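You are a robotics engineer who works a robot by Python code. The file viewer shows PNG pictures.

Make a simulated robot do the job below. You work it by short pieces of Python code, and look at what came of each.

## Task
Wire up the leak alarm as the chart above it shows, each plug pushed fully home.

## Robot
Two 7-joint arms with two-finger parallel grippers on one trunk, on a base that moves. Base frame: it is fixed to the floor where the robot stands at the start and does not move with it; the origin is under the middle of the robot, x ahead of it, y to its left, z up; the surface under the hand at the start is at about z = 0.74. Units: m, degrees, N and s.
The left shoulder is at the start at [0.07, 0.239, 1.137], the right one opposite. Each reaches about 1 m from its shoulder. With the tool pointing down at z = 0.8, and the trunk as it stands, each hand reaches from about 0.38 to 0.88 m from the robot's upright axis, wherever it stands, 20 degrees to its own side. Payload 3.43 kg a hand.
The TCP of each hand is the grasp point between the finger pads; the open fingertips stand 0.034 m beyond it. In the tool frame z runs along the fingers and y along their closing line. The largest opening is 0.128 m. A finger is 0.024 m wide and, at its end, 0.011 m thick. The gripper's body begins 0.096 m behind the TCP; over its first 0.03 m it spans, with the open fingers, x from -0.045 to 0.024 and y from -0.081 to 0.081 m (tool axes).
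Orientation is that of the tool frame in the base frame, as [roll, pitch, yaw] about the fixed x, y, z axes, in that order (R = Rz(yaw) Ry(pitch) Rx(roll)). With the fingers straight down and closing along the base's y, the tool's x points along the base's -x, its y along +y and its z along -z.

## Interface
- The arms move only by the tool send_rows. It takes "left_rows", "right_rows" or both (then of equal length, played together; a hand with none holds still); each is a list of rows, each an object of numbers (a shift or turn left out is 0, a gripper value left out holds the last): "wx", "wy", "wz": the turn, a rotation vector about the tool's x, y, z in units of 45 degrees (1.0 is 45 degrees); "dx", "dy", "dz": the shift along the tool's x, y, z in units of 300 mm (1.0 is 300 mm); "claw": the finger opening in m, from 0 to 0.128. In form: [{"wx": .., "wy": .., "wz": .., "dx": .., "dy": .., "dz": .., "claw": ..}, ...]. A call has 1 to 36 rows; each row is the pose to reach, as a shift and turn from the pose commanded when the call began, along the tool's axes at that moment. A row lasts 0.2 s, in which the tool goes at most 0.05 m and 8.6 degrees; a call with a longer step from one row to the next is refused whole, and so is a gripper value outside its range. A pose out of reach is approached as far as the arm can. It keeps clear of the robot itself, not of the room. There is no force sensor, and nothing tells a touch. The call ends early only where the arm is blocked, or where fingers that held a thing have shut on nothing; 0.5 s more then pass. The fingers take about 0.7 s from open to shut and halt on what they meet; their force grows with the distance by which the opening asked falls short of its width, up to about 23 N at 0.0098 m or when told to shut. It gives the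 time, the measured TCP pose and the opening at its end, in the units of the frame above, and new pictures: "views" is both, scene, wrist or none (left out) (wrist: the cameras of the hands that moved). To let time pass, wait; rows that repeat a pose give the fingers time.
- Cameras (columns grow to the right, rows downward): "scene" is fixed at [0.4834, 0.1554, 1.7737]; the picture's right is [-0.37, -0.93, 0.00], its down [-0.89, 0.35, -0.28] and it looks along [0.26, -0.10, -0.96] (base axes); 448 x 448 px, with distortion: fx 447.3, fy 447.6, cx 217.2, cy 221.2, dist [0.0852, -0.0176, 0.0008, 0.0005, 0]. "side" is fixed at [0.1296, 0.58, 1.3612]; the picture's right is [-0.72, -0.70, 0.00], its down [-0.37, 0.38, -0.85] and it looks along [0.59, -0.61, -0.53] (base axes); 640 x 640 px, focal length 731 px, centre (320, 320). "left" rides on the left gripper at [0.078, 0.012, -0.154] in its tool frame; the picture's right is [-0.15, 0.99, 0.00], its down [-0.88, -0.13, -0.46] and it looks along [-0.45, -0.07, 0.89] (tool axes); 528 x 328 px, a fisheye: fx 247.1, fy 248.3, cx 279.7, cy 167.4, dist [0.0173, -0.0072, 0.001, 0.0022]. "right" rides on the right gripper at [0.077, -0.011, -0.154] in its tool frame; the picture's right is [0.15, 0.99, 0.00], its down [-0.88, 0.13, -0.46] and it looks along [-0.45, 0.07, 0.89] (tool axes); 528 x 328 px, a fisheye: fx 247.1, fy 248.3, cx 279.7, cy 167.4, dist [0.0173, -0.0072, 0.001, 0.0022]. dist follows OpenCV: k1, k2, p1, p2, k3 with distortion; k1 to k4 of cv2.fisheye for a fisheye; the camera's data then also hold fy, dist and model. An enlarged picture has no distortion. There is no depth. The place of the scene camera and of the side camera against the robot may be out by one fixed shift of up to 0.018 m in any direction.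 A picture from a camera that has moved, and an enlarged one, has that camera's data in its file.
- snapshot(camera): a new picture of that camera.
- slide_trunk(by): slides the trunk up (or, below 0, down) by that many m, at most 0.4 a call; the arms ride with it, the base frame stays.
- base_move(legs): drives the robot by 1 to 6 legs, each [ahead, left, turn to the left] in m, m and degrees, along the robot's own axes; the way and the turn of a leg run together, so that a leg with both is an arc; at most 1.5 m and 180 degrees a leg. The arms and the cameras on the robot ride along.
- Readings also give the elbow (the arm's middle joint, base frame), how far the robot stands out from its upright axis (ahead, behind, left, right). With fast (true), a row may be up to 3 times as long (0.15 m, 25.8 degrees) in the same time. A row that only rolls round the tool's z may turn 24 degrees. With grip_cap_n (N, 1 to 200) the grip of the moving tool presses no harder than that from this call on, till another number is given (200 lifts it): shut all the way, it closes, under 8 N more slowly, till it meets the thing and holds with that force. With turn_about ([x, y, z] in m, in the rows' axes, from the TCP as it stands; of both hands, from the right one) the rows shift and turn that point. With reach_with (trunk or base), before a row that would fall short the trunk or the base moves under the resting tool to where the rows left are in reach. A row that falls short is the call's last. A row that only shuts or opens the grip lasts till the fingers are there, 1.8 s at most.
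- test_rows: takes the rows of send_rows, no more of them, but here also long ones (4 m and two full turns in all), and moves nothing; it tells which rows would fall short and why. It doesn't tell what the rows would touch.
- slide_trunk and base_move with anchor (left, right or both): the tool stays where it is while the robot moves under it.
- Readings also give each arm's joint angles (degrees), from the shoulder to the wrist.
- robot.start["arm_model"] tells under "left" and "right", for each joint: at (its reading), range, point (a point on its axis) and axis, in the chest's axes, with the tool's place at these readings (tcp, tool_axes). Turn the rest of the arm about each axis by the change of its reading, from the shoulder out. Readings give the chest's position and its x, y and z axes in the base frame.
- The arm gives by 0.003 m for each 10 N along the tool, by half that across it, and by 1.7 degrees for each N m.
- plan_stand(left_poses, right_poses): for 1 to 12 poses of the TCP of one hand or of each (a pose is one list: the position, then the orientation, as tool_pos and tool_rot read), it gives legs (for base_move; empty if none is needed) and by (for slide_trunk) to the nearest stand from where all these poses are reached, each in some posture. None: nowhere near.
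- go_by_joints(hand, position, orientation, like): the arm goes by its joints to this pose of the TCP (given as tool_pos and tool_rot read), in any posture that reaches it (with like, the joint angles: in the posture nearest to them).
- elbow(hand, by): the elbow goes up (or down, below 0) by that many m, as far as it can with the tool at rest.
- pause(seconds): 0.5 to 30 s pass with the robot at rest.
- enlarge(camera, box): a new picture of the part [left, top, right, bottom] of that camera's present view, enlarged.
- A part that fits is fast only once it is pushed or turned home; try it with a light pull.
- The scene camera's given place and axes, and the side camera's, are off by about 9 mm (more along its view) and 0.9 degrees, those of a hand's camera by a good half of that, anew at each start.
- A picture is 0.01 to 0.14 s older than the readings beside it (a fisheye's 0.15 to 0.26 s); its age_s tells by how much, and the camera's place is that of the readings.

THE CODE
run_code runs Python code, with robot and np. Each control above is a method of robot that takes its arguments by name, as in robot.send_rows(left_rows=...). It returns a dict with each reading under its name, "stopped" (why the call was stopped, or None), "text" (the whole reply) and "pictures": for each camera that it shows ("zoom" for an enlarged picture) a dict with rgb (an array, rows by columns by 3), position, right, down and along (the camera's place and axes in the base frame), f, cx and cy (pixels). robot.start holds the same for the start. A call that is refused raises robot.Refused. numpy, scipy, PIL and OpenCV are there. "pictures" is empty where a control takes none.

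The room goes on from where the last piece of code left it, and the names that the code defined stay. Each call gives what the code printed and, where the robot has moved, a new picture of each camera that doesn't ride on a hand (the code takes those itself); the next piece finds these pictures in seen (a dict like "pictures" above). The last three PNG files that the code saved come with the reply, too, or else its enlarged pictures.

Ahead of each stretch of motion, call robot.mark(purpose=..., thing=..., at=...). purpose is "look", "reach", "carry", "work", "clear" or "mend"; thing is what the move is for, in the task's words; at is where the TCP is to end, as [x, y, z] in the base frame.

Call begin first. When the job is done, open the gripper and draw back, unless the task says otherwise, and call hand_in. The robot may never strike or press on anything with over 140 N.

Request:
begin()

```text
The code runs in /workdir/runs/start0.
time: 0.0
left_tool_pos: [0.4303, 0.2962, 1.1196]
left_tool_rot: [-180.0, -0.1, -180.0]
left_gripper_width: 0.128
left_joint angles: [-15.3, 138.2, 29.7, 124.4, 132.9, -70.4, 46.3]
left_elbow: [0.1828, 0.5165, 1.4475]
right_tool_pos: [0.512, -0.1005, 1.1108]
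right_tool_rot: [-179.9, 0.0, -180.0]
right_gripper_width: 0.1282
right_joint angles: [115.3, 30.0, -89.4, 108.5, -65.0, 95.4, -100.1]
right_elbow: [0.4192, -0.4247, 1.3]
trunk travel left (down, up): [-0.617, 0.323]
robot x, y, heading: [-0.0009, -0.0007, 0.1]
stands out: [0.558, 0.299, 0.599, 0.489]
chest position: [0.0039, 0.0003, 1.1373]
chest axes: [[1.0, 0.0, -0.0034], [0.0, 1.0, -0.0006], [0.0034, 0.0006, 1.0]]
at 0 s; pictures: scene, side
```

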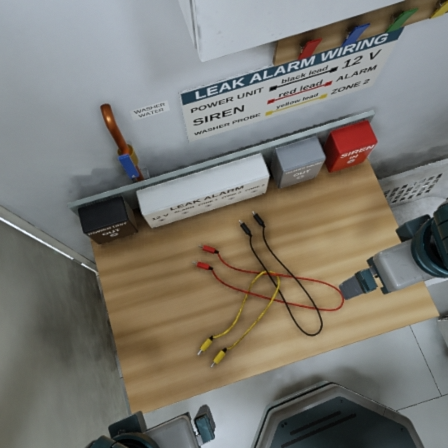

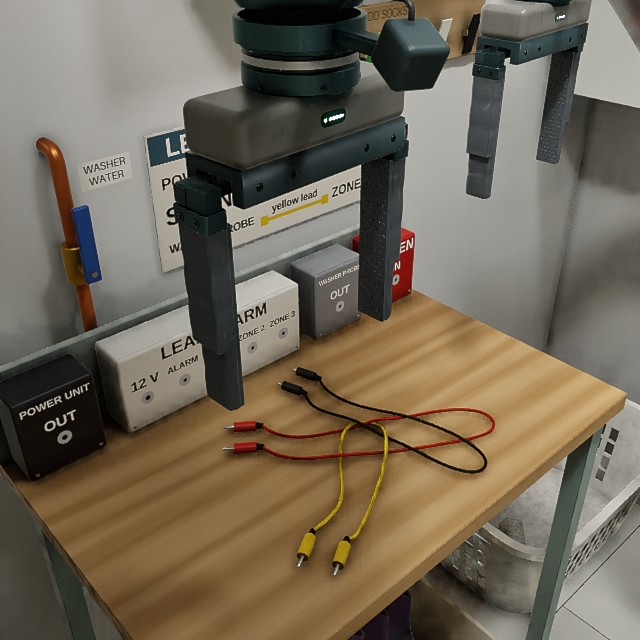

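```python
from PIL import Image
import cv2
def save(p,name):
    Image.fromarray(p['rgb']).save(name)
print(robot.start.keys())
for k,v in robot.start['pictures'].items():
    print(k,{a:b for a,b in v.items() if a!='rgb'})
r=robot.enlarge(camera='scene',box=[170,10,410,160]); save(r['pictures']['zoom'],'a.png')
print(r['text'])
print({a:b for a,b in r['pictures']['zoom'].items() if a!='rgb'}, r['pictures']['zoom']['rgb'].shape)
r=robot.enlarge(camera='scene',box=[70,110,390,260]); save(r['pictures']['zoom'],'b.png')
r=robot.enlarge(camera='scene',box=[180,200,360,380]); save(r['pictures']['zoom'],'c.png')
print(robot.start['arm_model'])
```

```text
dict_keys(['stopped', 'text', 'time', 'left_tool_pos', 'left_tool_rot', 'left_gripper_width', 'left_joint angles', 'left_elbow', 'right_tool_pos', 'right_tool_rot', 'right_gripper_width', 'right_joint angles', 'right_elbow', 'trunk travel left (down, up)', 'robot x, y, heading', 'stands out', 'chest position', 'chest axes', 'pictures', 'arm_model'])
scene {'position': array([0.4834, 0.1554, 1.7737]), 'right': array([-0.3664, -0.9305,  0.    ]), 'down': array([-0.8935,  0.3518, -0.279 ]), 'along': array([ 0.2596, -0.1022, -0.9603]), 'f': 447.3, 'cx': 217.2, 'cy': 221.2, 'fy': 447.6, 'dist': array([ 0.0852, -0.0176,  0.0008,  0.0005,  0.    ]), 'model': 'radial', 'age_s': 0.079}
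right {'position': array([ 0.4349, -0.113 ,  1.2643]), 'right': array([-1.456e-01,  9.893e-01, -4.000e-04]), 'down': array([0.8807, 0.1299, 0.4556]), 'along': array([ 0.4508,  0.066 , -0.8902]), 'f': 247.1, 'cx': 279.7, 'cy': 167.4, 'fy': 248.3, 'dist': array([ 0.0173, -0.0072,  0.001 ,  0.0022]), 'model': 'fisheye', 'age_s': 0.198}
left {'position': array([0.3547, 0.3057, 1.272 ]), 'right': array([ 1.481e-01,  9.889e-01, -6.000e-04]), 'down': array([ 0.8802, -0.1316,  0.456 ]), 'along': array([ 0.4509, -0.0681, -0.8899]), 'f': 247.1, 'cx': 279.7, 'cy': 167.4, 'fy': 248.3, 'dist': array([ 0.0173, -0.0072,  0.001 ,  0.0022]), 'model': 'fisheye', 'age_s': 0.183}
side {'position': array([0.1296, 0.58  , 1.3612]), 'right': array([-0.716 , -0.6981,  0.    ]), 'down': array([-0.371 ,  0.3805, -0.8471]), 'along': array([ 0.5914, -0.6065, -0.5314]), 'f': 730.8, 'cx': 320.0, 'cy': 320.0, 'age_s': 0.103}
1.89 times; it has an f, cx and cy of its own
{'position': array([0.4834, 0.1554, 1.7737]), 'right': array([-0.3664, -0.9305,  0.    ]), 'down': array([-0.8935,  0.3518, -0.279 ]), 'along': array([ 0.2596, -0.1022, -0.9603]), 'f': 846.5, 'cx': 89.0, 'cy': 428.8, 'age_s': 0.079} (448, 448, 3)
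{'left': {'at': [-15.34, 138.19, 29.68, 124.41, 132.9, -70.45, 46.29], 'range': [[-66.0, 170.0], [-23.0, 147.0], [-147.0, 147.0], [2.0, 144.0], [-164.0, 164.0], [-115.0, 115.0], [-172.0, 172.0]], 'point': [[0.0662, 0.1626, 0.0007], [0.0662, 0.2388, 0.0007], [0.0912, 0.3244, 0.0932], [0.1798, 0.5121, 0.3121], [0.2724, 0.4499, 0.2975], [0.4219, 0.294, 0.2216], [0.4222, 0.2941, 0.1666]], 'axis': [[0.0, -1.0, -0.0006], [0.9653, 0.0002, -0.2613], [-0.1947, -0.6663, -0.7198], [0.3266, 0.6479, -0.6881], [-0.653, 0.681, 0.3313], [-0.7229, -0.6909, -0.0046], [-0.0057, -0.0006, 1.0]], 'slides': [False, False, False, False, False, False, False], 'tcp': [0.4232, 0.2942, -0.0144], 'tool_axes': [[-1.0, 0.0, -0.0057], [0.0, 1.0, 0.0006], [0.0057, 0.0006, -1.0]]}, 'right': {'at': [115.34, 29.98, -89.39, 108.48, -65.05, 95.39, -100.14], 'range': [[-66.0, 170.0], [-23.0, 147.0], [-147.0, 147.0], [2.0, 144.0], [-164.0, 164.0], [-115.0, 115.0], [-172.0, 172.0]], 'point': [[0.0662, -0.164, 0.0005], [0.0662, -0.2401, 0.0004], [0.1666, -0.3044, 0.0484], [0.4156, -0.426, 0.1676], [0.4633, -0.327, 0.1918], [0.5035, -0.1027, 0.2137], [0.5038, -0.1026, 0.1587]], 'axis': [[0.0, -1.0, -0.0006], [0.431, 0.0005, -0.9024], [0.7817, -0.4998, 0.373], [-0.4358, -0.0098, 0.9], [0.1754, 0.9798, 0.0956], [-0.9842, 0.1768, -0.0058], [0.0061, 0.0007, -1.0]], 'slides': [False, False, False, False, False, False, False], 'tcp': [0.5049, -0.1025, -0.0223], 'tool_axes': [[-1.0, 0.0008, -0.0061], [0.0008, 1.0, 0.0007], [0.0061, 0.0007, -1.0]]}}
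at 0 s; pictures: a.png, b.png, c.png
```

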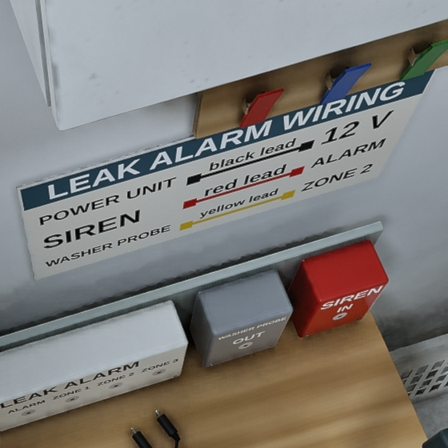

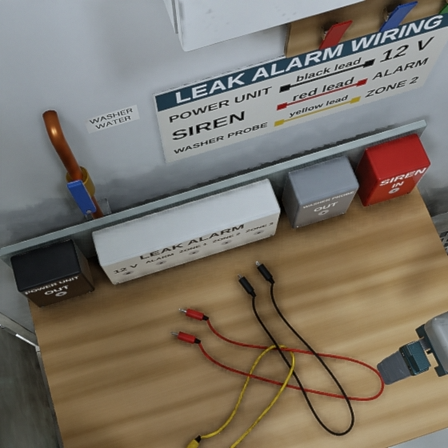

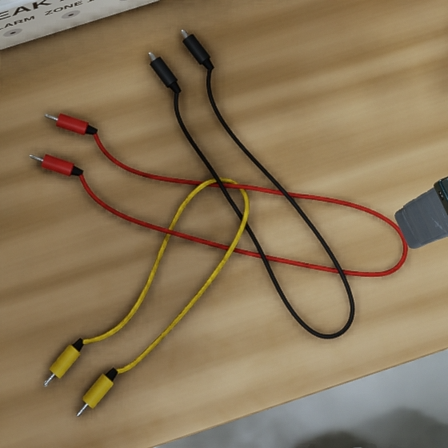

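```python
r=robot.enlarge(camera='scene',box=[235,245,310,320]); save(r['pictures']['zoom'],'a.png')
r=robot.enlarge(camera='side',box=[320,380,500,500]); save(r['pictures']['zoom'],'b.png')
r=robot.enlarge(camera='scene',box=[135,140,275,240]); save(r['pictures']['zoom'],'c.png')
```

```text
at 0 s; pictures: a.png, b.png, c.png
```

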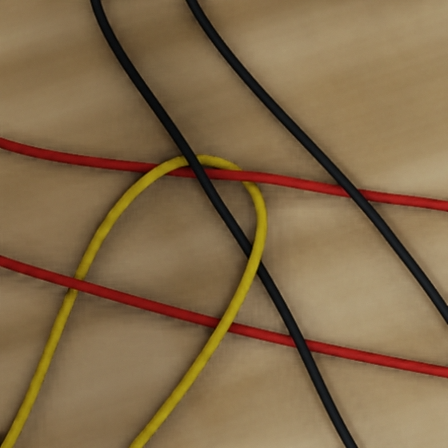

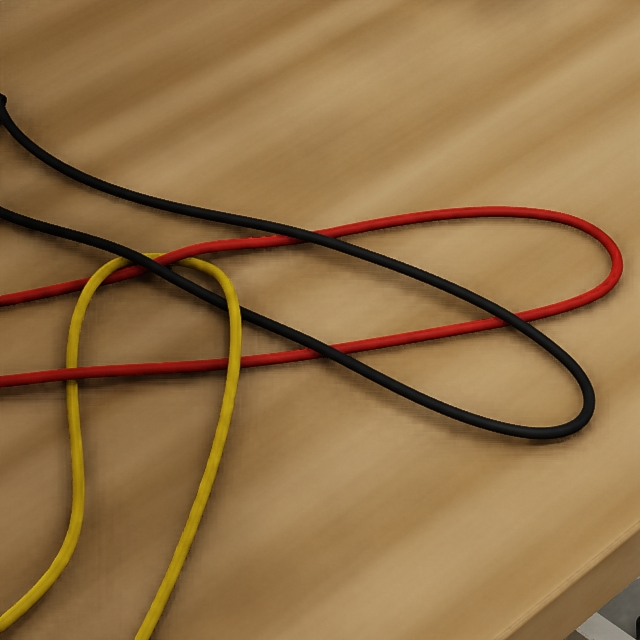

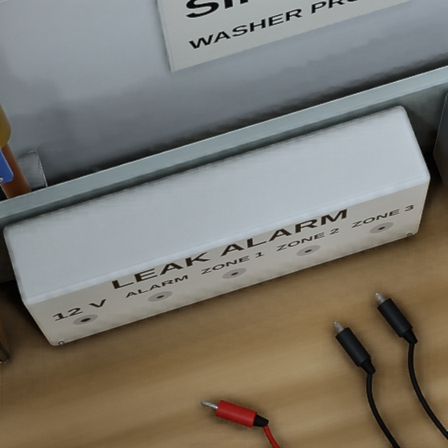

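```python
for c in ['left','right']:
    r=robot.snapshot(camera=c); print(r['pictures'].keys())
    Image.fromarray(r['pictures'][c]['rgb']).resize((1056,656),Image.LANCZOS).save(c+'.png')
r=robot.enlarge(camera='side',box=[210,350,340,470]); save(r['pictures']['zoom'],'b.png')
```

```text
dict_keys(['left'])
dict_keys(['right'])
at 0 s; pictures: left.png, right.png, b.png
```

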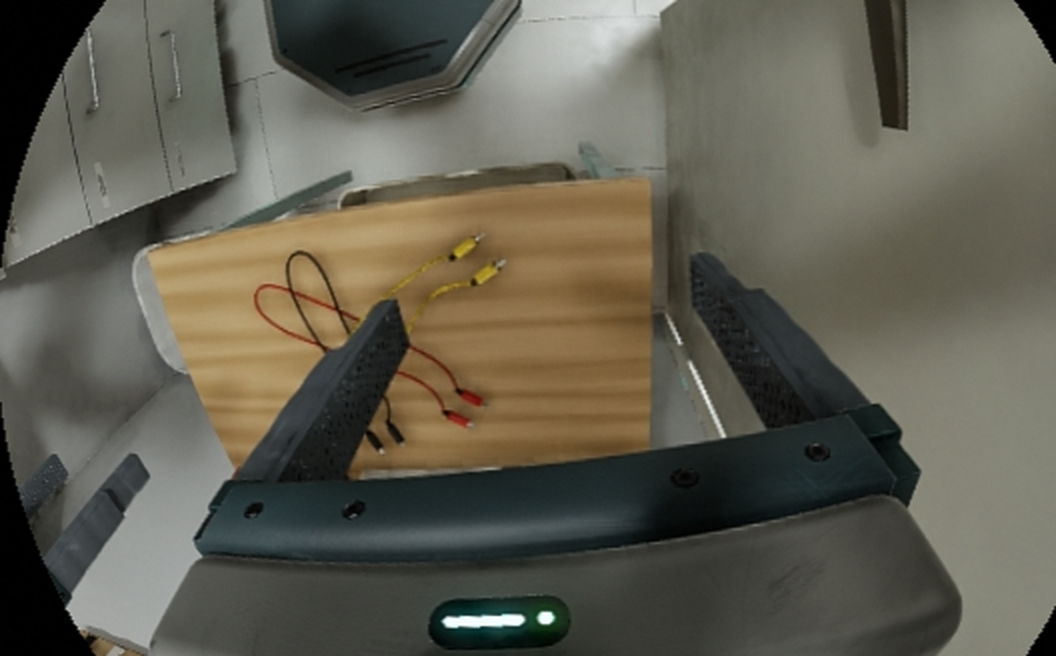

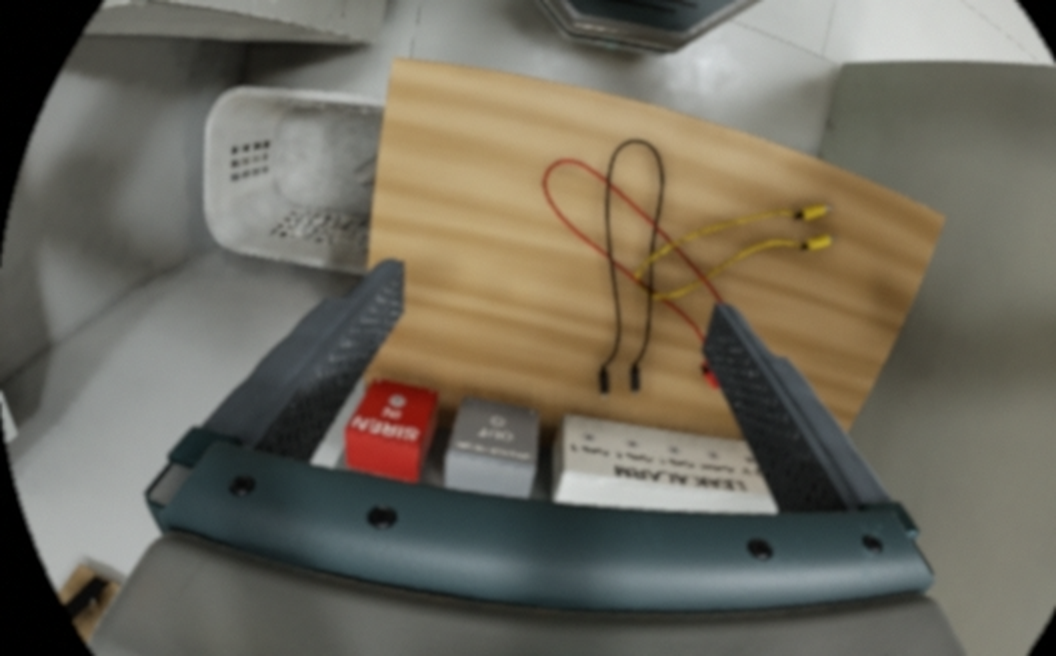

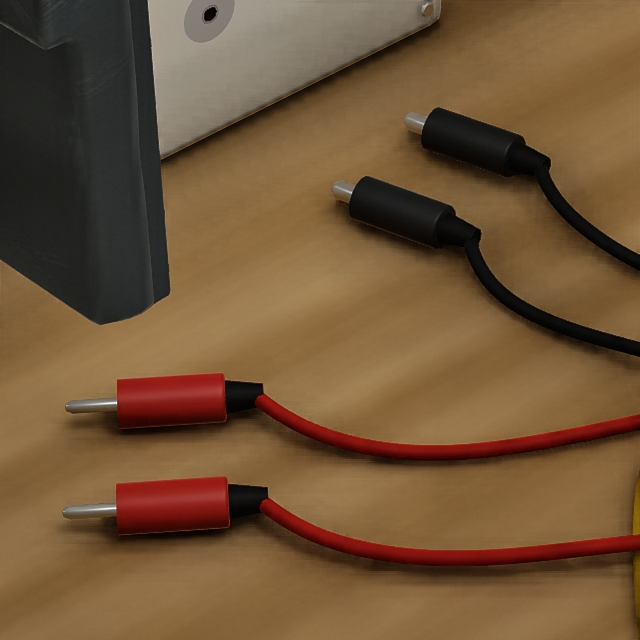

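```python
from scipy.spatial.transform import Rotation as Rot
from scipy.optimize import least_squares
from PIL import ImageDraw
np.set_printoptions(precision=4,suppress=True,linewidth=150)
def camR(p):
    M=np.array([p['right'],p['down'],p['along']],float).T
    U,_,Vt=np.linalg.svd(M); return U@Vt
def ray_cam(p,uv):
    K=np.array([[p['f'],0,p['cx']],[0,p.get('fy',p['f']),p['cy']],[0,0,1.]])
    uv=np.array(uv,float).reshape(1,1,2)
    m=p.get('model')
    if m=='fisheye': n=cv2.fisheye.undistortPoints(uv,K,np.array(p['dist'],float))[0,0]
    elif m=='radial': n=cv2.undistortPoints(uv,K,np.array(p['dist'],float))[0,0]
    else: n=np.array([(uv[0,0,0]-K[0,2])/K[0,0],(uv[0,0,1]-K[1,2])/K[1,1]])
    d=np.array([n[0],n[1],1.]); return d/np.linalg.norm(d)
def ray(p,uv): return np.array(p['position'],float),camR(p)@ray_cam(p,uv)
def proj(p,X):
    X=np.atleast_2d(np.array(X,float)); c=(X-p['position'])@camR(p)
    K=np.array([[p['f'],0,p['cx']],[0,p.get('fy',p['f']),p['cy']],[0,0,1.]])
    m=p.get('model')
    if m=='fisheye': return cv2.fisheye.projectPoints(c.reshape(-1,1,3),np.zeros(3),np.zeros(3),K,np.array(p['dist'],float))[0].reshape(-1,2)
    return cv2.projectPoints(c.reshape(-1,1,3),np.zeros(3),np.zeros(3),K,np.array(p['dist'],float) if m=='radial' else np.zeros(5))[0].reshape(-1,2)
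def tri(rays):
    A=np.zeros((3,3));b=np.zeros(3)
    for o,d in rays:
        P=np.eye(3)-np.outer(d,d);A+=P;b+=P@o
    X=np.linalg.solve(A,b)
    return X,[round(float(np.linalg.norm(np.cross(X-o,d))),4) for o,d in rays]
def onz(p,uv,z):
    o,d=ray(p,uv); return o+d*(z-o[2])/d[2]
Z={}
def zoom(cam,box,name):
    r=robot.enlarge(camera=cam,box=[int(round(b)) for b in box]); p=r['pictures']['zoom']; p['cam']=cam; Z[name]=p; save(p,name+'.png'); return p
zoom('side',[0,350,130,480],'s_pow')
zoom('side',[100,320,220,440],'s_12')
zoom('side',[230,260,340,370],'s_z2')
```

```text
at 0 s; pictures: s_pow.png, s_12.png, s_z2.png
```

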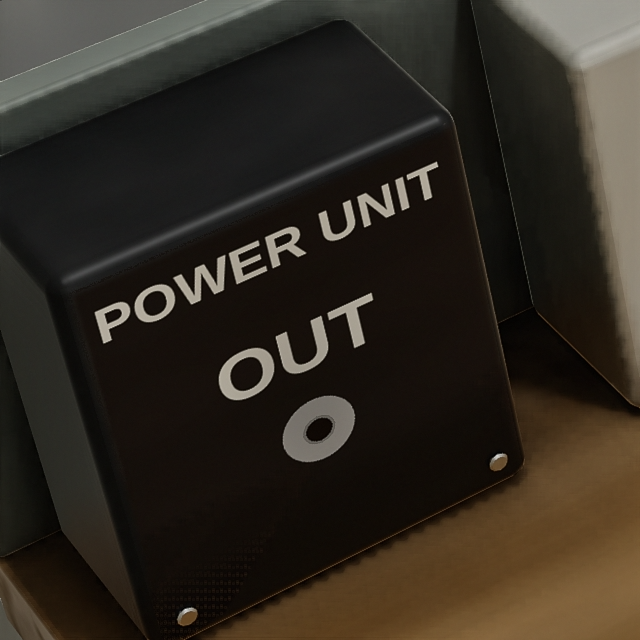

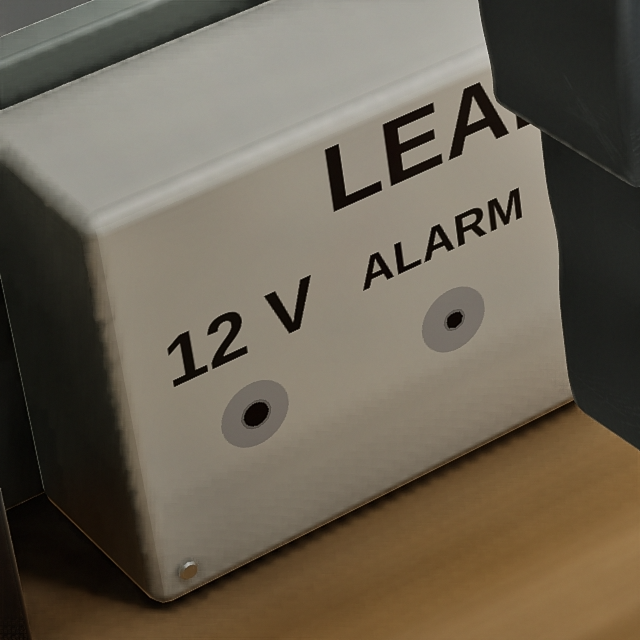

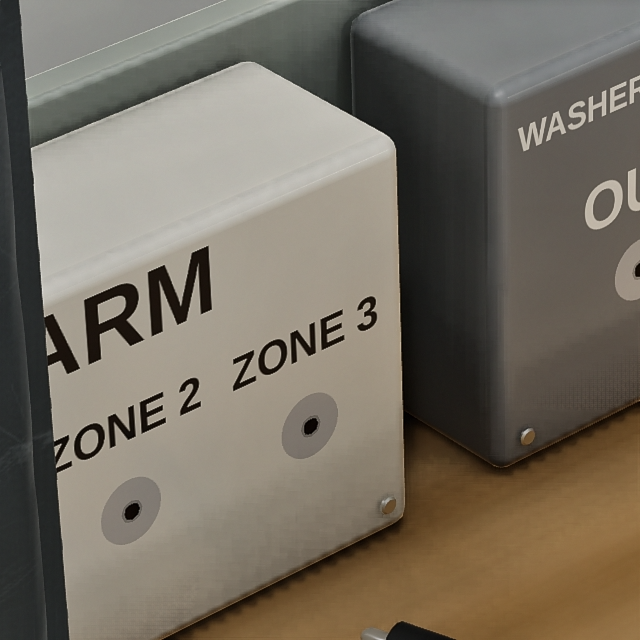

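```python
zoom('side',[315,225,425,335],'s_sir')
zoom('side',[270,490,380,600],'s_yel')
zoom('scene',[72,185,152,265],'t_pow')
```

```text
at 0 s; pictures: s_sir.png, s_yel.png, t_pow.png
```

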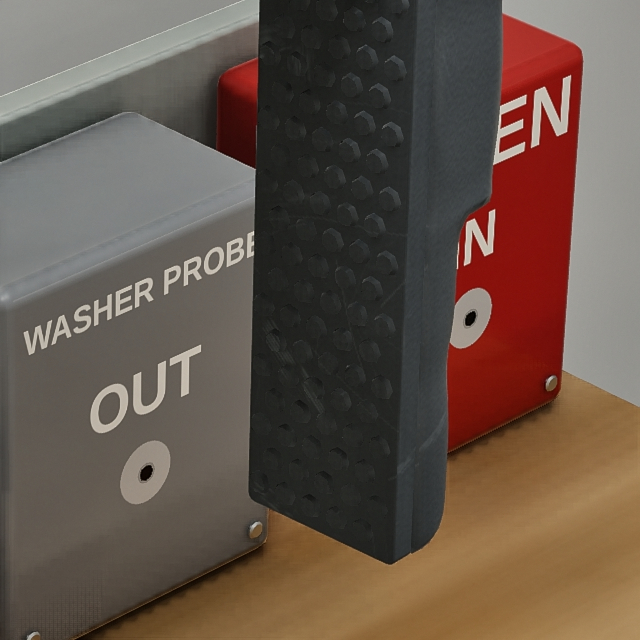

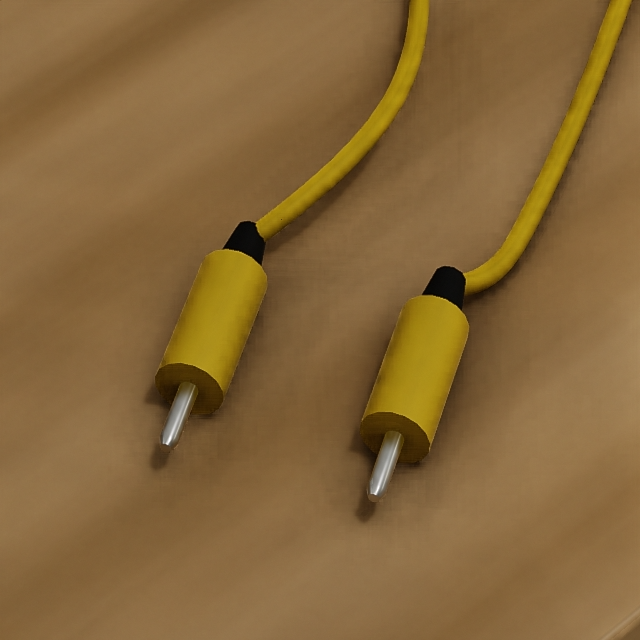

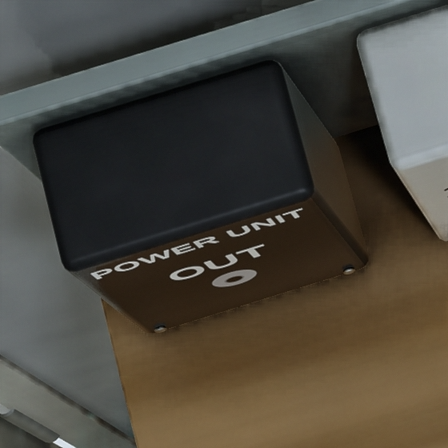

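```python
zoom('scene',[135,170,215,250],'t_12')
zoom('scene',[200,165,280,245],'t_z2')
zoom('scene',[275,110,385,220],'t_sir')
```

```text
at 0 s; pictures: t_12.png, t_z2.png, t_sir.png
```

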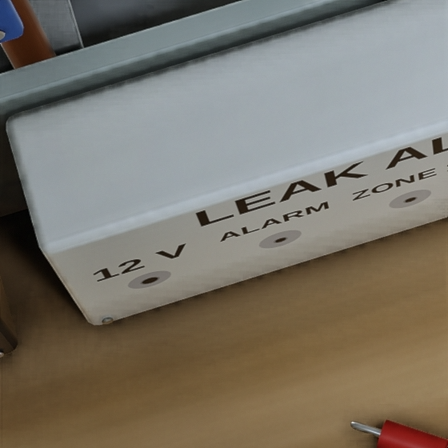

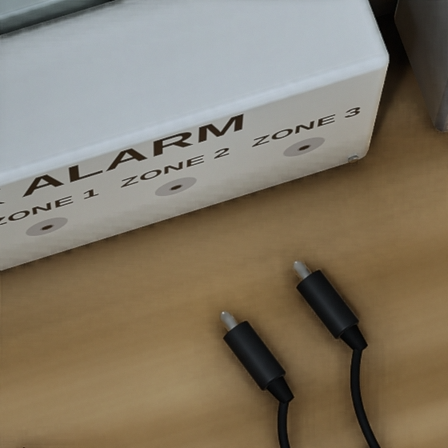

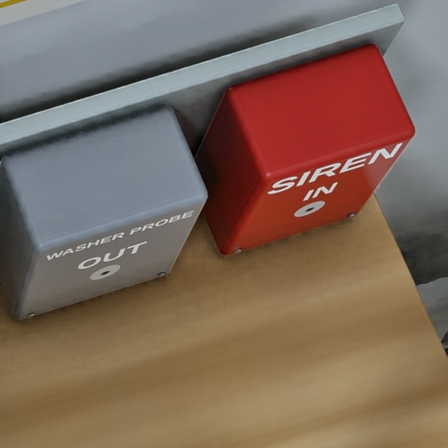

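```python
zoom('side',[210,350,340,470],'s_rb')
zoom('scene',[170,220,245,295],'t_red')
zoom('scene',[175,315,250,390],'t_yel')
obs={
'pow':[('s_pow',(318.8,428.6)),('t_pow',(234.5,278.5))],
'v12':[('s_12',(255.3,413.7)),('t_12',(150,280.7))],
'alarm':[('s_12',(453.5,319.5)),('t_12',(280.3,239.8))],
'z2':[('s_z2',(131.3,510.7)),('t_z2',(175.6,187.2))],
'z3':[('s_z2',(310,425.7)),('t_z2',(304,147.2))],
'probe':[('s_sir',(145.3,472)),('t_sir',(105.5,273))],
'siren':[('s_sir',(470,318)),('t_sir',(309.5,209.5))],
'sc1':[('s_pow',(188,617)),('t_pow',(160,329))],
'sc2':[('s_pow',(499,462)),('t_pow',(349,270))],
'sc3':[('s_12',(189,571)),('t_12',(107.5,321))],
'sc4':[('s_z2',(388,505)),('t_z2',(353,159))],
'sc6':[('s_sir',(255,531)),('t_sir',(162,275))],
'sc8':[('s_sir',(551,383)),('t_sir',(351,215))],
}
for k,v in obs.items(): print(k,*tri([ray(Z[n],uv) for n,uv in v]))
```

```text
pow [0.8258 0.2961 0.756 ] [0.0152, 0.0152]
v12 [0.8188 0.1794 0.7562] [0.0148, 0.0148]
alarm [0.8157 0.1213 0.7561] [0.0145, 0.0145]
z2 [0.8089 0.0048 0.7564] [0.0141, 0.0141]
z3 [ 0.8056 -0.0538  0.7563] [0.014, 0.014]
probe [ 0.7983 -0.1718  0.7567] [0.014, 0.014]
siren [ 0.7907 -0.3031  0.7567] [0.0137, 0.0137]
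sc1 [0.8282 0.3379 0.7191] [0.0154, 0.0154]
sc2 [0.8235 0.253  0.719 ] [0.0151, 0.0151]
sc3 [0.8202 0.2035 0.7192] [0.015, 0.015]
sc4 [ 0.8039 -0.0797  0.7197] [0.0142, 0.0142]
sc6 [ 0.7957 -0.2161  0.7192] [0.0141, 0.0141]
sc8 [ 0.7888 -0.3427  0.7193] [0.0137, 0.0137]
at 0 s; pictures: s_rb.png, t_red.png, t_yel.png
```

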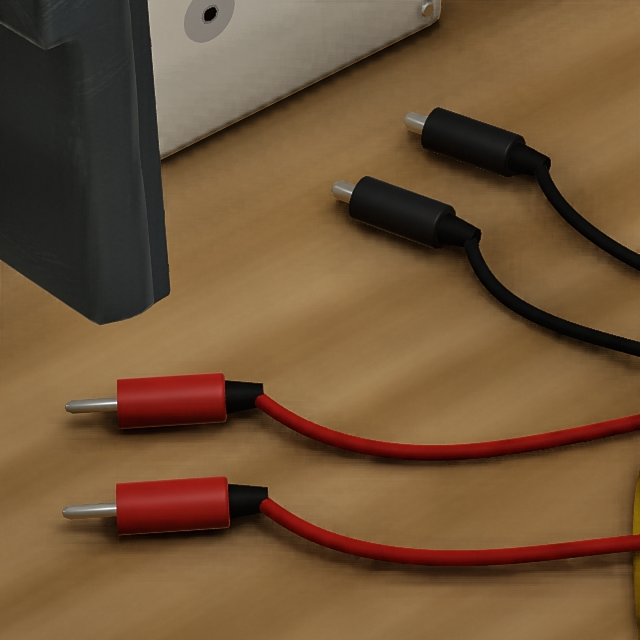

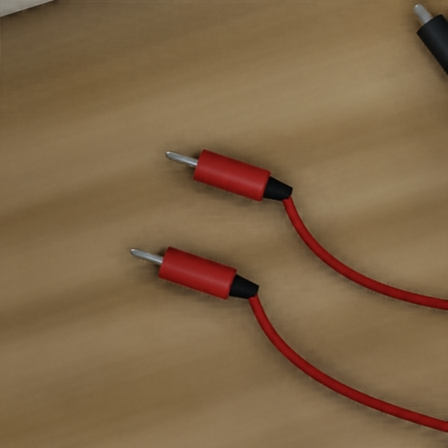

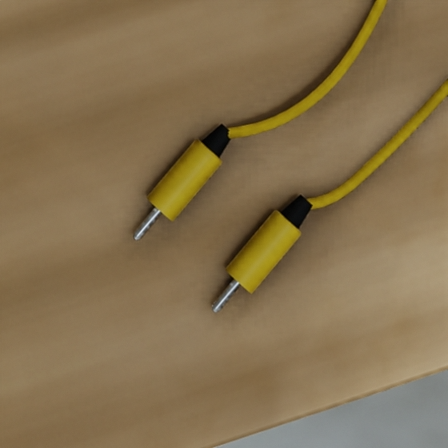

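```python
zoom('side',[170,310,280,420],'s_LF1')
zoom('side',[455,95,575,215],'s_RF')
zoom('scene',[325,245,400,320],'t_RF')
```

```text
at 0 s; pictures: s_LF1.png, s_RF.png, t_RF.png
```

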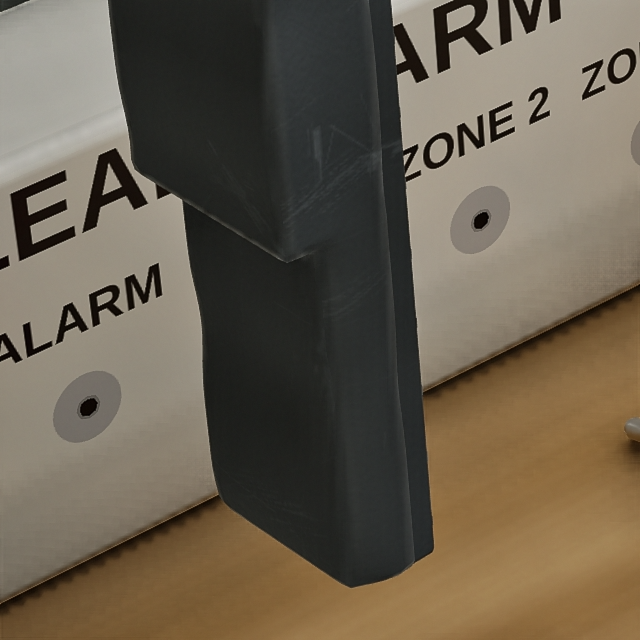

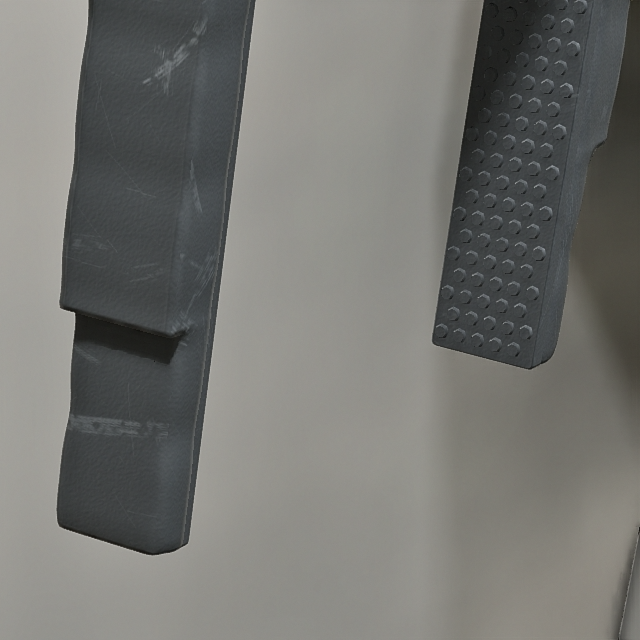

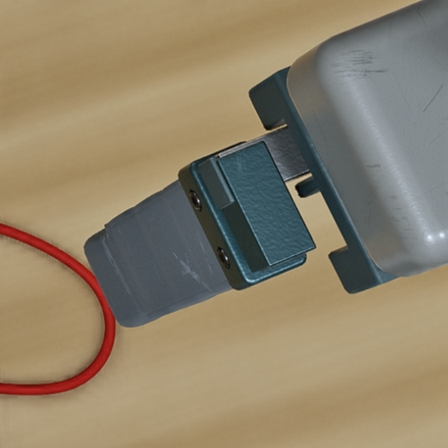

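```python
p=zoom('left',[200,90,290,170],'l_yel'); print({a:b for a,b in p.items() if a!='rgb'},p['rgb'].shape)
zoom('left',[165,165,265,240],'l_rb')
zoom('scene',[150,373,225,448],'t_LF')
```

```text
{'position': array([0.3547, 0.3057, 1.272 ]), 'right': array([ 0.1481,  0.9889, -0.0006]), 'down': array([ 0.8802, -0.1316,  0.456 ]), 'along': array([ 0.4509, -0.0681, -0.8899]), 'f': 1361.6, 'cx': 469.0, 'cy': 483.2, 'age_s': 0.183, 'cam': 'left'} (528, 528, 3)
at 0 s; pictures: l_yel.png, l_rb.png, t_LF.png
```

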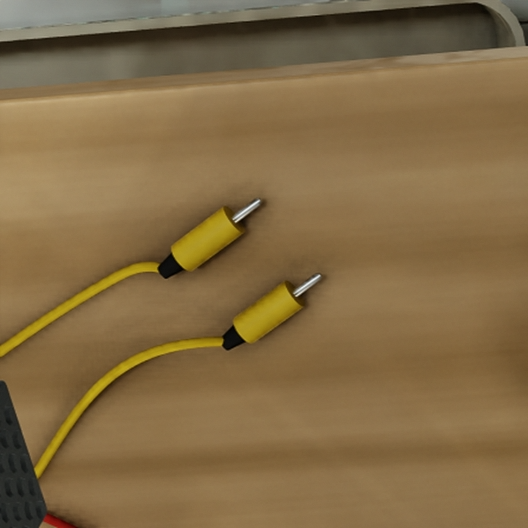

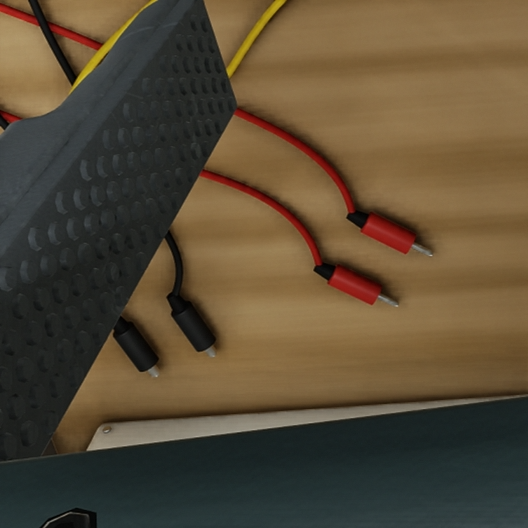

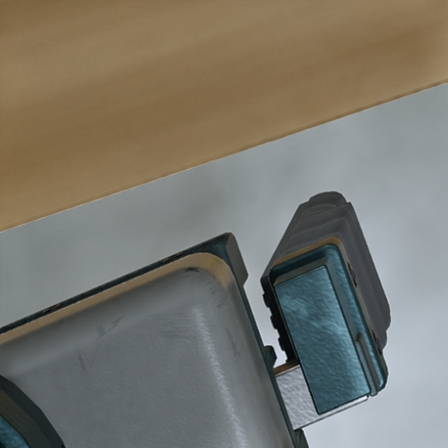

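```python
zoom('right',[170,175,275,245],'r_sir')
zoom('right',[275,170,385,245],'r_z')
zoom('right',[370,85,450,145],'r_yel')
```

```text
at 0 s; pictures: r_sir.png, r_z.png, r_yel.png
```

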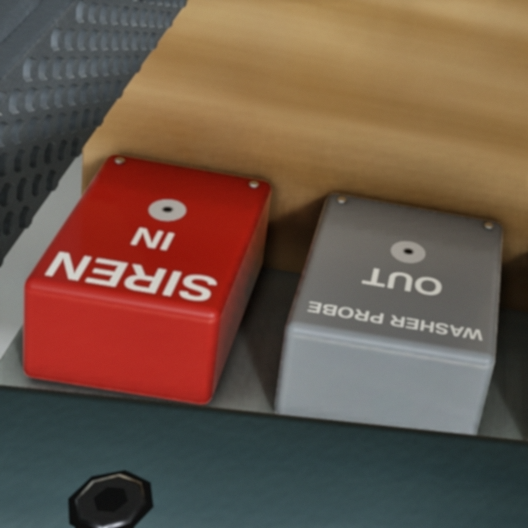

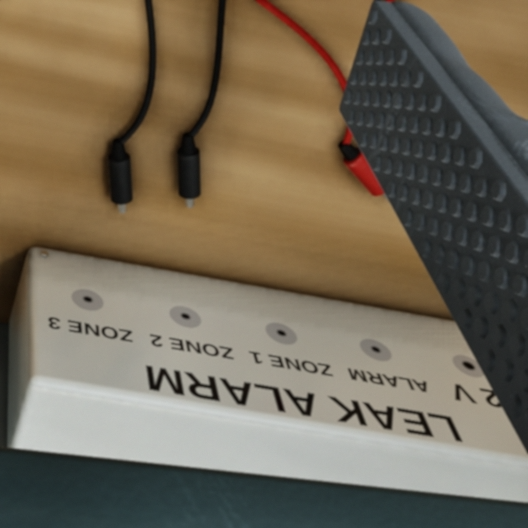

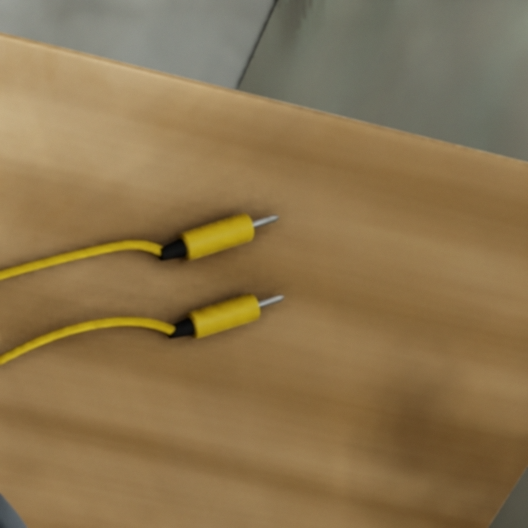

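```python
zoom('left',[155,120,245,210],'l_f1')
zoom('left',[310,100,400,190],'l_f2')
```

```text
at 0 s; pictures: l_f1.png, l_f2.png
```

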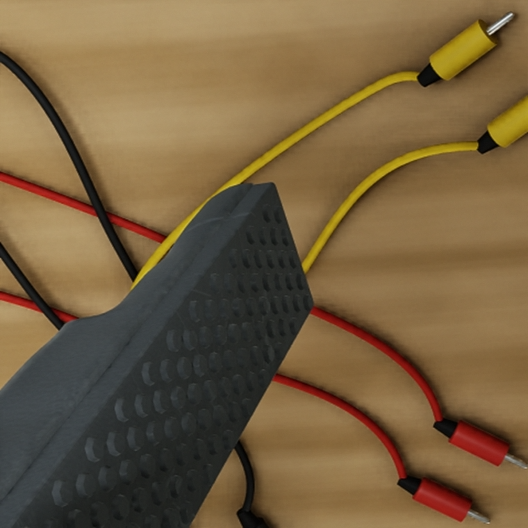

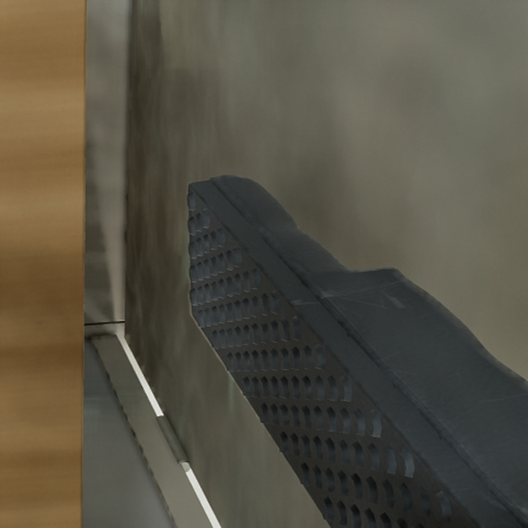

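```python
zoom('right',[155,100,245,190],'r_f1')
zoom('right',[315,120,405,210],'r_f2')
```

```text
at 0 s; pictures: r_f1.png, r_f2.png
```

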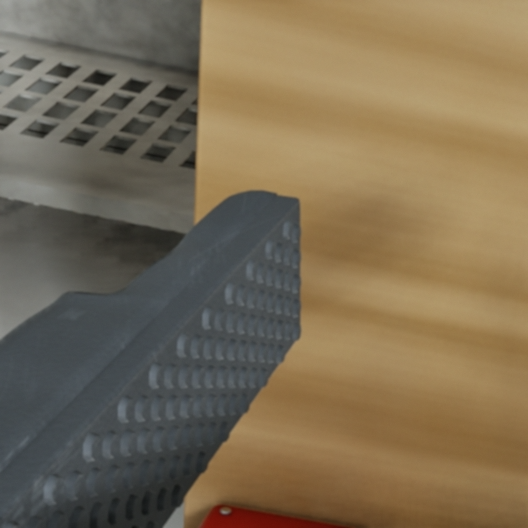

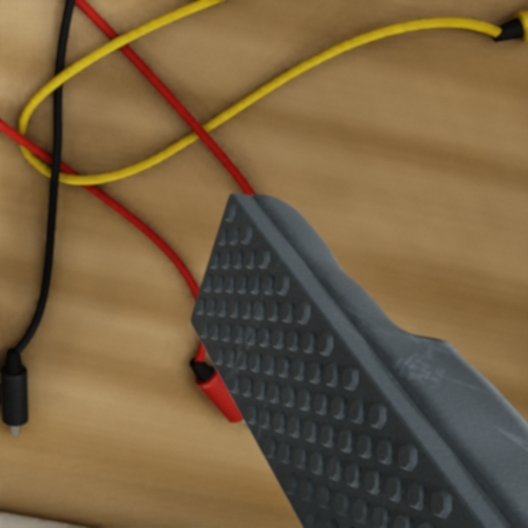

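```python
def pose_of(r,h): return np.array(r[h+'_tool_pos'],float),Rot.from_euler('xyz',r[h+'_tool_rot'],degrees=True).as_matrix()
P0={h:pose_of(robot.start,h) for h in ['left','right']}
obs['siren'].append(('r_sir',(167.3,209.5)));obs['probe'].append(('r_sir',(407.7,251.5)))
obs['sc8'].append(('r_sir',(119.5,160.7)));obs['sc6'].append(('r_sir',(341.5,201.3)))
obs['sc5']=[('s_z2',(527.5,436.5)),('t_sir',(30.5,316)),('r_sir',(489,226.3))]
obs['z3'].append(('r_z',(87.8,299.5)));obs['z2'].append(('r_z',(185.5,316.3)));obs['alarm'].append(('r_z',(375.5,349.2)));obs['v12'].append(('r_z',(469.3,365.5)))
obs['z1']=[('r_z',(281.3,333)),('t_z2',(46.5,227)),('t_12',(410,199.5))]
obs['sc4']+= [('r_z',(44,254.5)),('l_rb',(107,430))]
obs.update({
'Y1tip':[('s_yel',(166,446)),('t_yel',(136,238)),('l_yel',(323,275.5)),('r_yel',(284,297))],
'Y2tip':[('s_yel',(373,498)),('t_yel',(213.5,310.5)),('l_yel',(262,200.5)),('r_yel',(278,217.5))],
'R1tip':[('s_rb',(65,407)),('t_red',(165.5,154)),('l_rb',(399,305))],
'R2tip':[('s_rb',(62,513)),('t_red',(131,251.5)),('l_rb',(433,254.5))],
'B1tip':[('s_rb',(333,187)),('t_z2',(224,313)),('l_rb',(213.5,356.5)),('r_z',(190,208))],
'B2tip':[('s_rb',(406,118)),('t_z2',(297,262.5)),('l_rb',(157,377)),('r_z',(121.5,213))],
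'Y1end':[('s_yel',(249,230)),('t_yel',(226,129)),('l_yel',(224,345)),('r_yel',(172,331))],
'Y2end':[('s_yel',(450,276)),('t_yel',(306,199)),('l_yel',(161,272)),('r_yel',(162,253))],
'R1end':[('s_rb',(263,394)),('t_red',(291,193)),('l_rb',(317,268))],
'R2end':[('s_rb',(267,497)),('t_red',(257,291.5)),('l_rb',(350,216))],
'B1end':[('s_rb',(477,237)),('t_z2',(286,401)),('l_rb',(172,296)),('r_z',(188.5,135))],
'B2end':[('s_rb',(547,165)),('t_z2',(360,348)),('r_z',(117,141))],
})
# finger corner observations: (zoom, pose, opening, sx, sy, uv)
fobs=[('l_f1',P0['left'],.128,1,-1,(273,183)),('l_f1',P0['left'],.128,-1,-1,(313,303)),('l_f2',P0['left'],.128,1,1,(189,184)),('l_f2',P0['left'],.128,-1,1,(191,314)),
('r_f1',P0['right'],.128,1,-1,(298,198)),('r_f1',P0['right'],.128,-1,-1,(300,336)),('r_f2',P0['right'],.128,1,1,(232,194)),('r_f2',P0['right'],.128,-1,1,(192,320)),
('s_sir',P0['left'],.128,-1,-1,(250,496)),('s_sir',P0['left'],.128,1,-1,(392,564)),('s_LF1',P0['left'],.128,1,1,(434,552)),
('s_RF',P0['right'],.128,-1,-1,(433,342)),('s_RF',P0['right'],.128,1,-1,(530,368)),('s_RF',P0['right'],.128,1,1,(188,543))]
CAMS=['scene','side','left','right']
CORR={c:np.zeros(6) for c in CAMS}
def fix(p,corr=None):
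    c=(corr or CORR)[p['cam']]; R=camR(p); R2=R@Rot.from_rotvec(c[3:]).as_matrix()
    q=dict(p); q['position']=np.array(p['position'])+R@c[:3]; q['right'],q['down'],q['along']=R2.T; return q
def pproj(p,X):
    c=(X-p['position'])@np.array([p['right'],p['down'],p['along']]).T
    return np.array([p['cx']+p['f']*c[0]/c[2],p['cy']+p['f']*c[1]/c[2]])
keys=list(obs)
X0=np.array([tri([ray(Z[n],uv) for n,uv in obs[k]])[0] for k in keys])
def res(x,verbose=False):
    corr={c:x[6*i:6*i+6] for i,c in enumerate(CAMS)}
    fg=x[24:27]; X=x[27:].reshape(-1,3)
    F={n:fix(Z[n],corr) for n in Z}
    r=[]
    for k,Xk in zip(keys,X):
        for n,uv in obs[k]:
            e=pproj(F[n],Xk)-uv; r+=list(e/(2.5 if 'end' in k else 1.0))
            if verbose and np.abs(e).max()>1.5: print(k,n,e)
    for n,(p,R),w,sx,sy,uv in fobs:
        e=pproj(F[n],p+R@np.array([sx*(0.012+fg[0]),sy*(w/2+fg[1]),0.034+fg[2]]))-uv; r+=list(e/4)
        if verbose: print('f',n,e)
    p,R=P0['right']; e=pproj(F['t_RF'],p+R@np.array([0,0.074,0.034]))-(101,286); r+=list(e/6)
    if verbose: print(e)
    for c in CAMS:
        s=1 if c in('scene','side') else .5
        r+=list(corr[c][:3]/(0.012 if s==1 else 0.004))+list(corr[c][3:]/np.radians(0.7*s))
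    r+=list(fg/0.001)
    zs=[X[keys.index(k)][2] for k in ['pow','v12','alarm','z2','z3','probe','siren']]; r+=list((np.array(zs)-np.mean(zs))/0.0003)
    zs=[X[keys.index(k)][2] for k in ['Y1tip','Y2tip','R1tip','R2tip','B1tip','B2tip']]; r+=list((np.array(zs)-np.mean(zs))/0.001)
    return np.array(r)
s=least_squares(res,np.r_[np.zeros(27),X0.ravel()],x_scale=0.001)
res(s.x,True)
for i,c in enumerate(CAMS): CORR[c]=s.x[6*i:6*i+6]; print(c,CORR[c][:3],np.degrees(CORR[c][3:]))
print(s.x[24:27],s.cost)
PT=dict(zip(keys,s.x[27:].reshape(-1,3)))
for k in keys: print(k,PT[k])
```

```text
Y1end l_yel [1.8672 0.4653]
Y1end r_yel [-0.2853  2.2207]
Y2end l_yel [2.1879 1.1441]
B1end s_rb [-1.5571  0.0349]
B1end t_z2 [2.198 0.566]
B2end t_z2 [2.482  0.6324]
f l_f1 [-1.874  -1.3862]
f l_f1 [-1.7631  0.4856]
f l_f2 [ 2.4929 -0.4932]
f l_f2 [3.8078 0.5807]
f r_f1 [2.0509 2.0018]
f r_f1 [ 0.49   -0.5603]
f r_f2 [-1.2181 -0.8363]
f r_f2 [-0.8525 -0.0245]
f s_sir [-0.822   1.1761]
f s_sir [-1.3416 -0.1639]
f s_LF1 [ 0.7806 -2.7877]
f s_RF [-0.4212  1.3902]
f s_RF [1.3723 1.03  ]
f s_RF [1.4819 1.4972]
[ 5.4181 -0.5058]
scene [-0.013  -0.0093  0.006 ] [-0.3181 -1.4156  0.5988]
side [-0.0077 -0.0061  0.0092] [ 0.203  -0.0339  0.5143]
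left [ 0.0065 -0.0016 -0.0102] [0.3567 0.4952 0.2101]
right [ 0.0015 -0.0032  0.0012] [ 0.4299 -0.0872  0.2604]
[-0.0005  0.0005  0.0002] 29.36738010625198
pow [0.8269 0.3137 0.7857]
v12 [0.8186 0.2014 0.7857]
alarm [0.8148 0.1454 0.7856]
z2 [0.8067 0.0339 0.7856]
z3 [ 0.8028 -0.022   0.7856]
probe [ 0.7948 -0.1347  0.7856]
siren [ 0.7857 -0.259   0.7856]
sc1 [0.8292 0.3546 0.7509]
sc2 [0.8236 0.2728 0.7508]
sc3 [0.8197 0.2252 0.751 ]
sc4 [ 0.8007 -0.0459  0.7511]
sc6 [ 0.7916 -0.1755  0.7505]
sc8 [ 0.7829 -0.2951  0.7508]
sc5 [ 0.7969 -0.0935  0.7512]
z1 [0.8111 0.0897 0.7849]
Y1tip [0.5138 0.2327 0.747 ]
Y2tip [0.4799 0.2152 0.7466]
R1tip [0.7404 0.1458 0.7473]
R2tip [0.7094 0.1722 0.747 ]
B1tip [0.7595 0.0315 0.7472]
B2tip [ 0.7686 -0.006   0.7472]
Y1end [0.5373 0.1875 0.7478]
Y2end [0.5031 0.1693 0.7472]
R1end [0.7077 0.1059 0.7464]
R2end [0.6766 0.1326 0.747 ]
B1end [0.7131 0.0211 0.748 ]
B2end [ 0.7226 -0.0169  0.7475]
at 0 s; pictures: none, as the robot has not moved
```

```python
def ortho(p,x0,x1,y0,y1,z=0.742,res_=0.0007):
    q=fix(p); xs=np.arange(x1,x0,-res_); ys=np.arange(y1,y0,-res_)
    G=np.stack(np.meshgrid(xs,ys,indexing='ij'),-1); P=np.concatenate([G,np.full(G.shape[:2]+(1,),z)],-1)
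    uv=proj(q,P.reshape(-1,3)).reshape(G.shape).astype(np.float32)
    im=cv2.remap(p['rgb'],uv[...,0],uv[...,1],cv2.INTER_CUBIC)
    I=Image.fromarray(im); d=ImageDraw.Draw(I)
    for x in np.arange(np.ceil(x0*20)/20,x1,0.05):
        r=(x1-x)/res_; d.line([(0,r),(8,r)],fill='white'); d.text((10,r-5),'%.2f'%x,fill='white')
        for y in np.arange(np.ceil(y0*20)/20,y1,0.05):
            c=(y1-y)/res_; d.ellipse([c-1,r-1,c+1,r+1],fill='white')
    for y in np.arange(np.ceil(y0*20)/20,y1,0.05):
        c=(y1-y)/res_; d.text((c-10,2),'%.2f'%y,fill='white')
    return I
p=zoom('scene',[180,200,360,380],'t_all')
I=ortho(p,0.42,0.82,-0.2,0.28,res_=0.0005); I.save('o.png')
sc=dict(robot.start['pictures']['scene'],cam='scene'); sd=dict(robot.start['pictures']['side'],cam='side'); lf=dict(robot.start['pictures']['left'],cam='left'); rt=dict(robot.start['pictures']['right'],cam='right')
for uv in [(131,411),(439,324),(370,162),(91,240)]: print('table',onz(fix(sc),uv,0.74))
for uv in [(197,29),(472,108)]: print('table',onz(fix(rt),uv,0.74))
def T(*a): return tri([ray(fix(Z[n] if isinstance(n,str) else n),uv) for n,uv in a])
print('pow top front right',T(('s_pow',(447,118)),('t_pow',(310,195))))
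print('pow top back right',T(('s_pow',(345,20)),('t_pow',(277,60))))
print('alarm top front',T(('s_z2',(392,143)),('t_z2',(387,58))))
print('chart top left',T((sd,(143,133)),(sc,(180,93))))
print('chart bottom left',T((sd,(163,273)),(sc,(189,141))))
print('valve top',T((sd,(79,207)),(sc,(124,156))))
print('pipe top',T((sd,(48,147)),(sc,(106,110))))
Image.fromarray(sc['rgb']).resize((1120,1120),Image.LANCZOS).save('a.png')
```

```text
table [0.462  0.4039 0.74  ]
table [ 0.3838 -0.2801  0.74  ]
table [ 0.78   -0.3198  0.74  ]
table [0.8504 0.3753 0.74  ]
table [ 0.4002 -0.2891  0.74  ]
table [0.4487 0.4008 0.74  ]
pow top front right (array([0.8244, 0.2664, 0.8546]), [0.0003, 0.0003])
pow top back right (array([0.8814, 0.2611, 0.8534]), [0.0003, 0.0003])
alarm top front (array([ 0.8038, -0.0537,  0.8529]), [0.0001, 0.0001])
chart top left (array([0.93  , 0.0835, 1.0776]), [0.0017, 0.0017])
chart bottom left (array([0.9359, 0.0813, 0.876 ]), [0.0005, 0.0005])
valve top (array([0.8756, 0.2148, 1.0348]), [0.0008, 0.0008])
pipe top (array([0.937 , 0.2102, 1.0901]), [0.0016, 0.0016])
at 0 s; pictures: t_all.png, o.png, a.png
```

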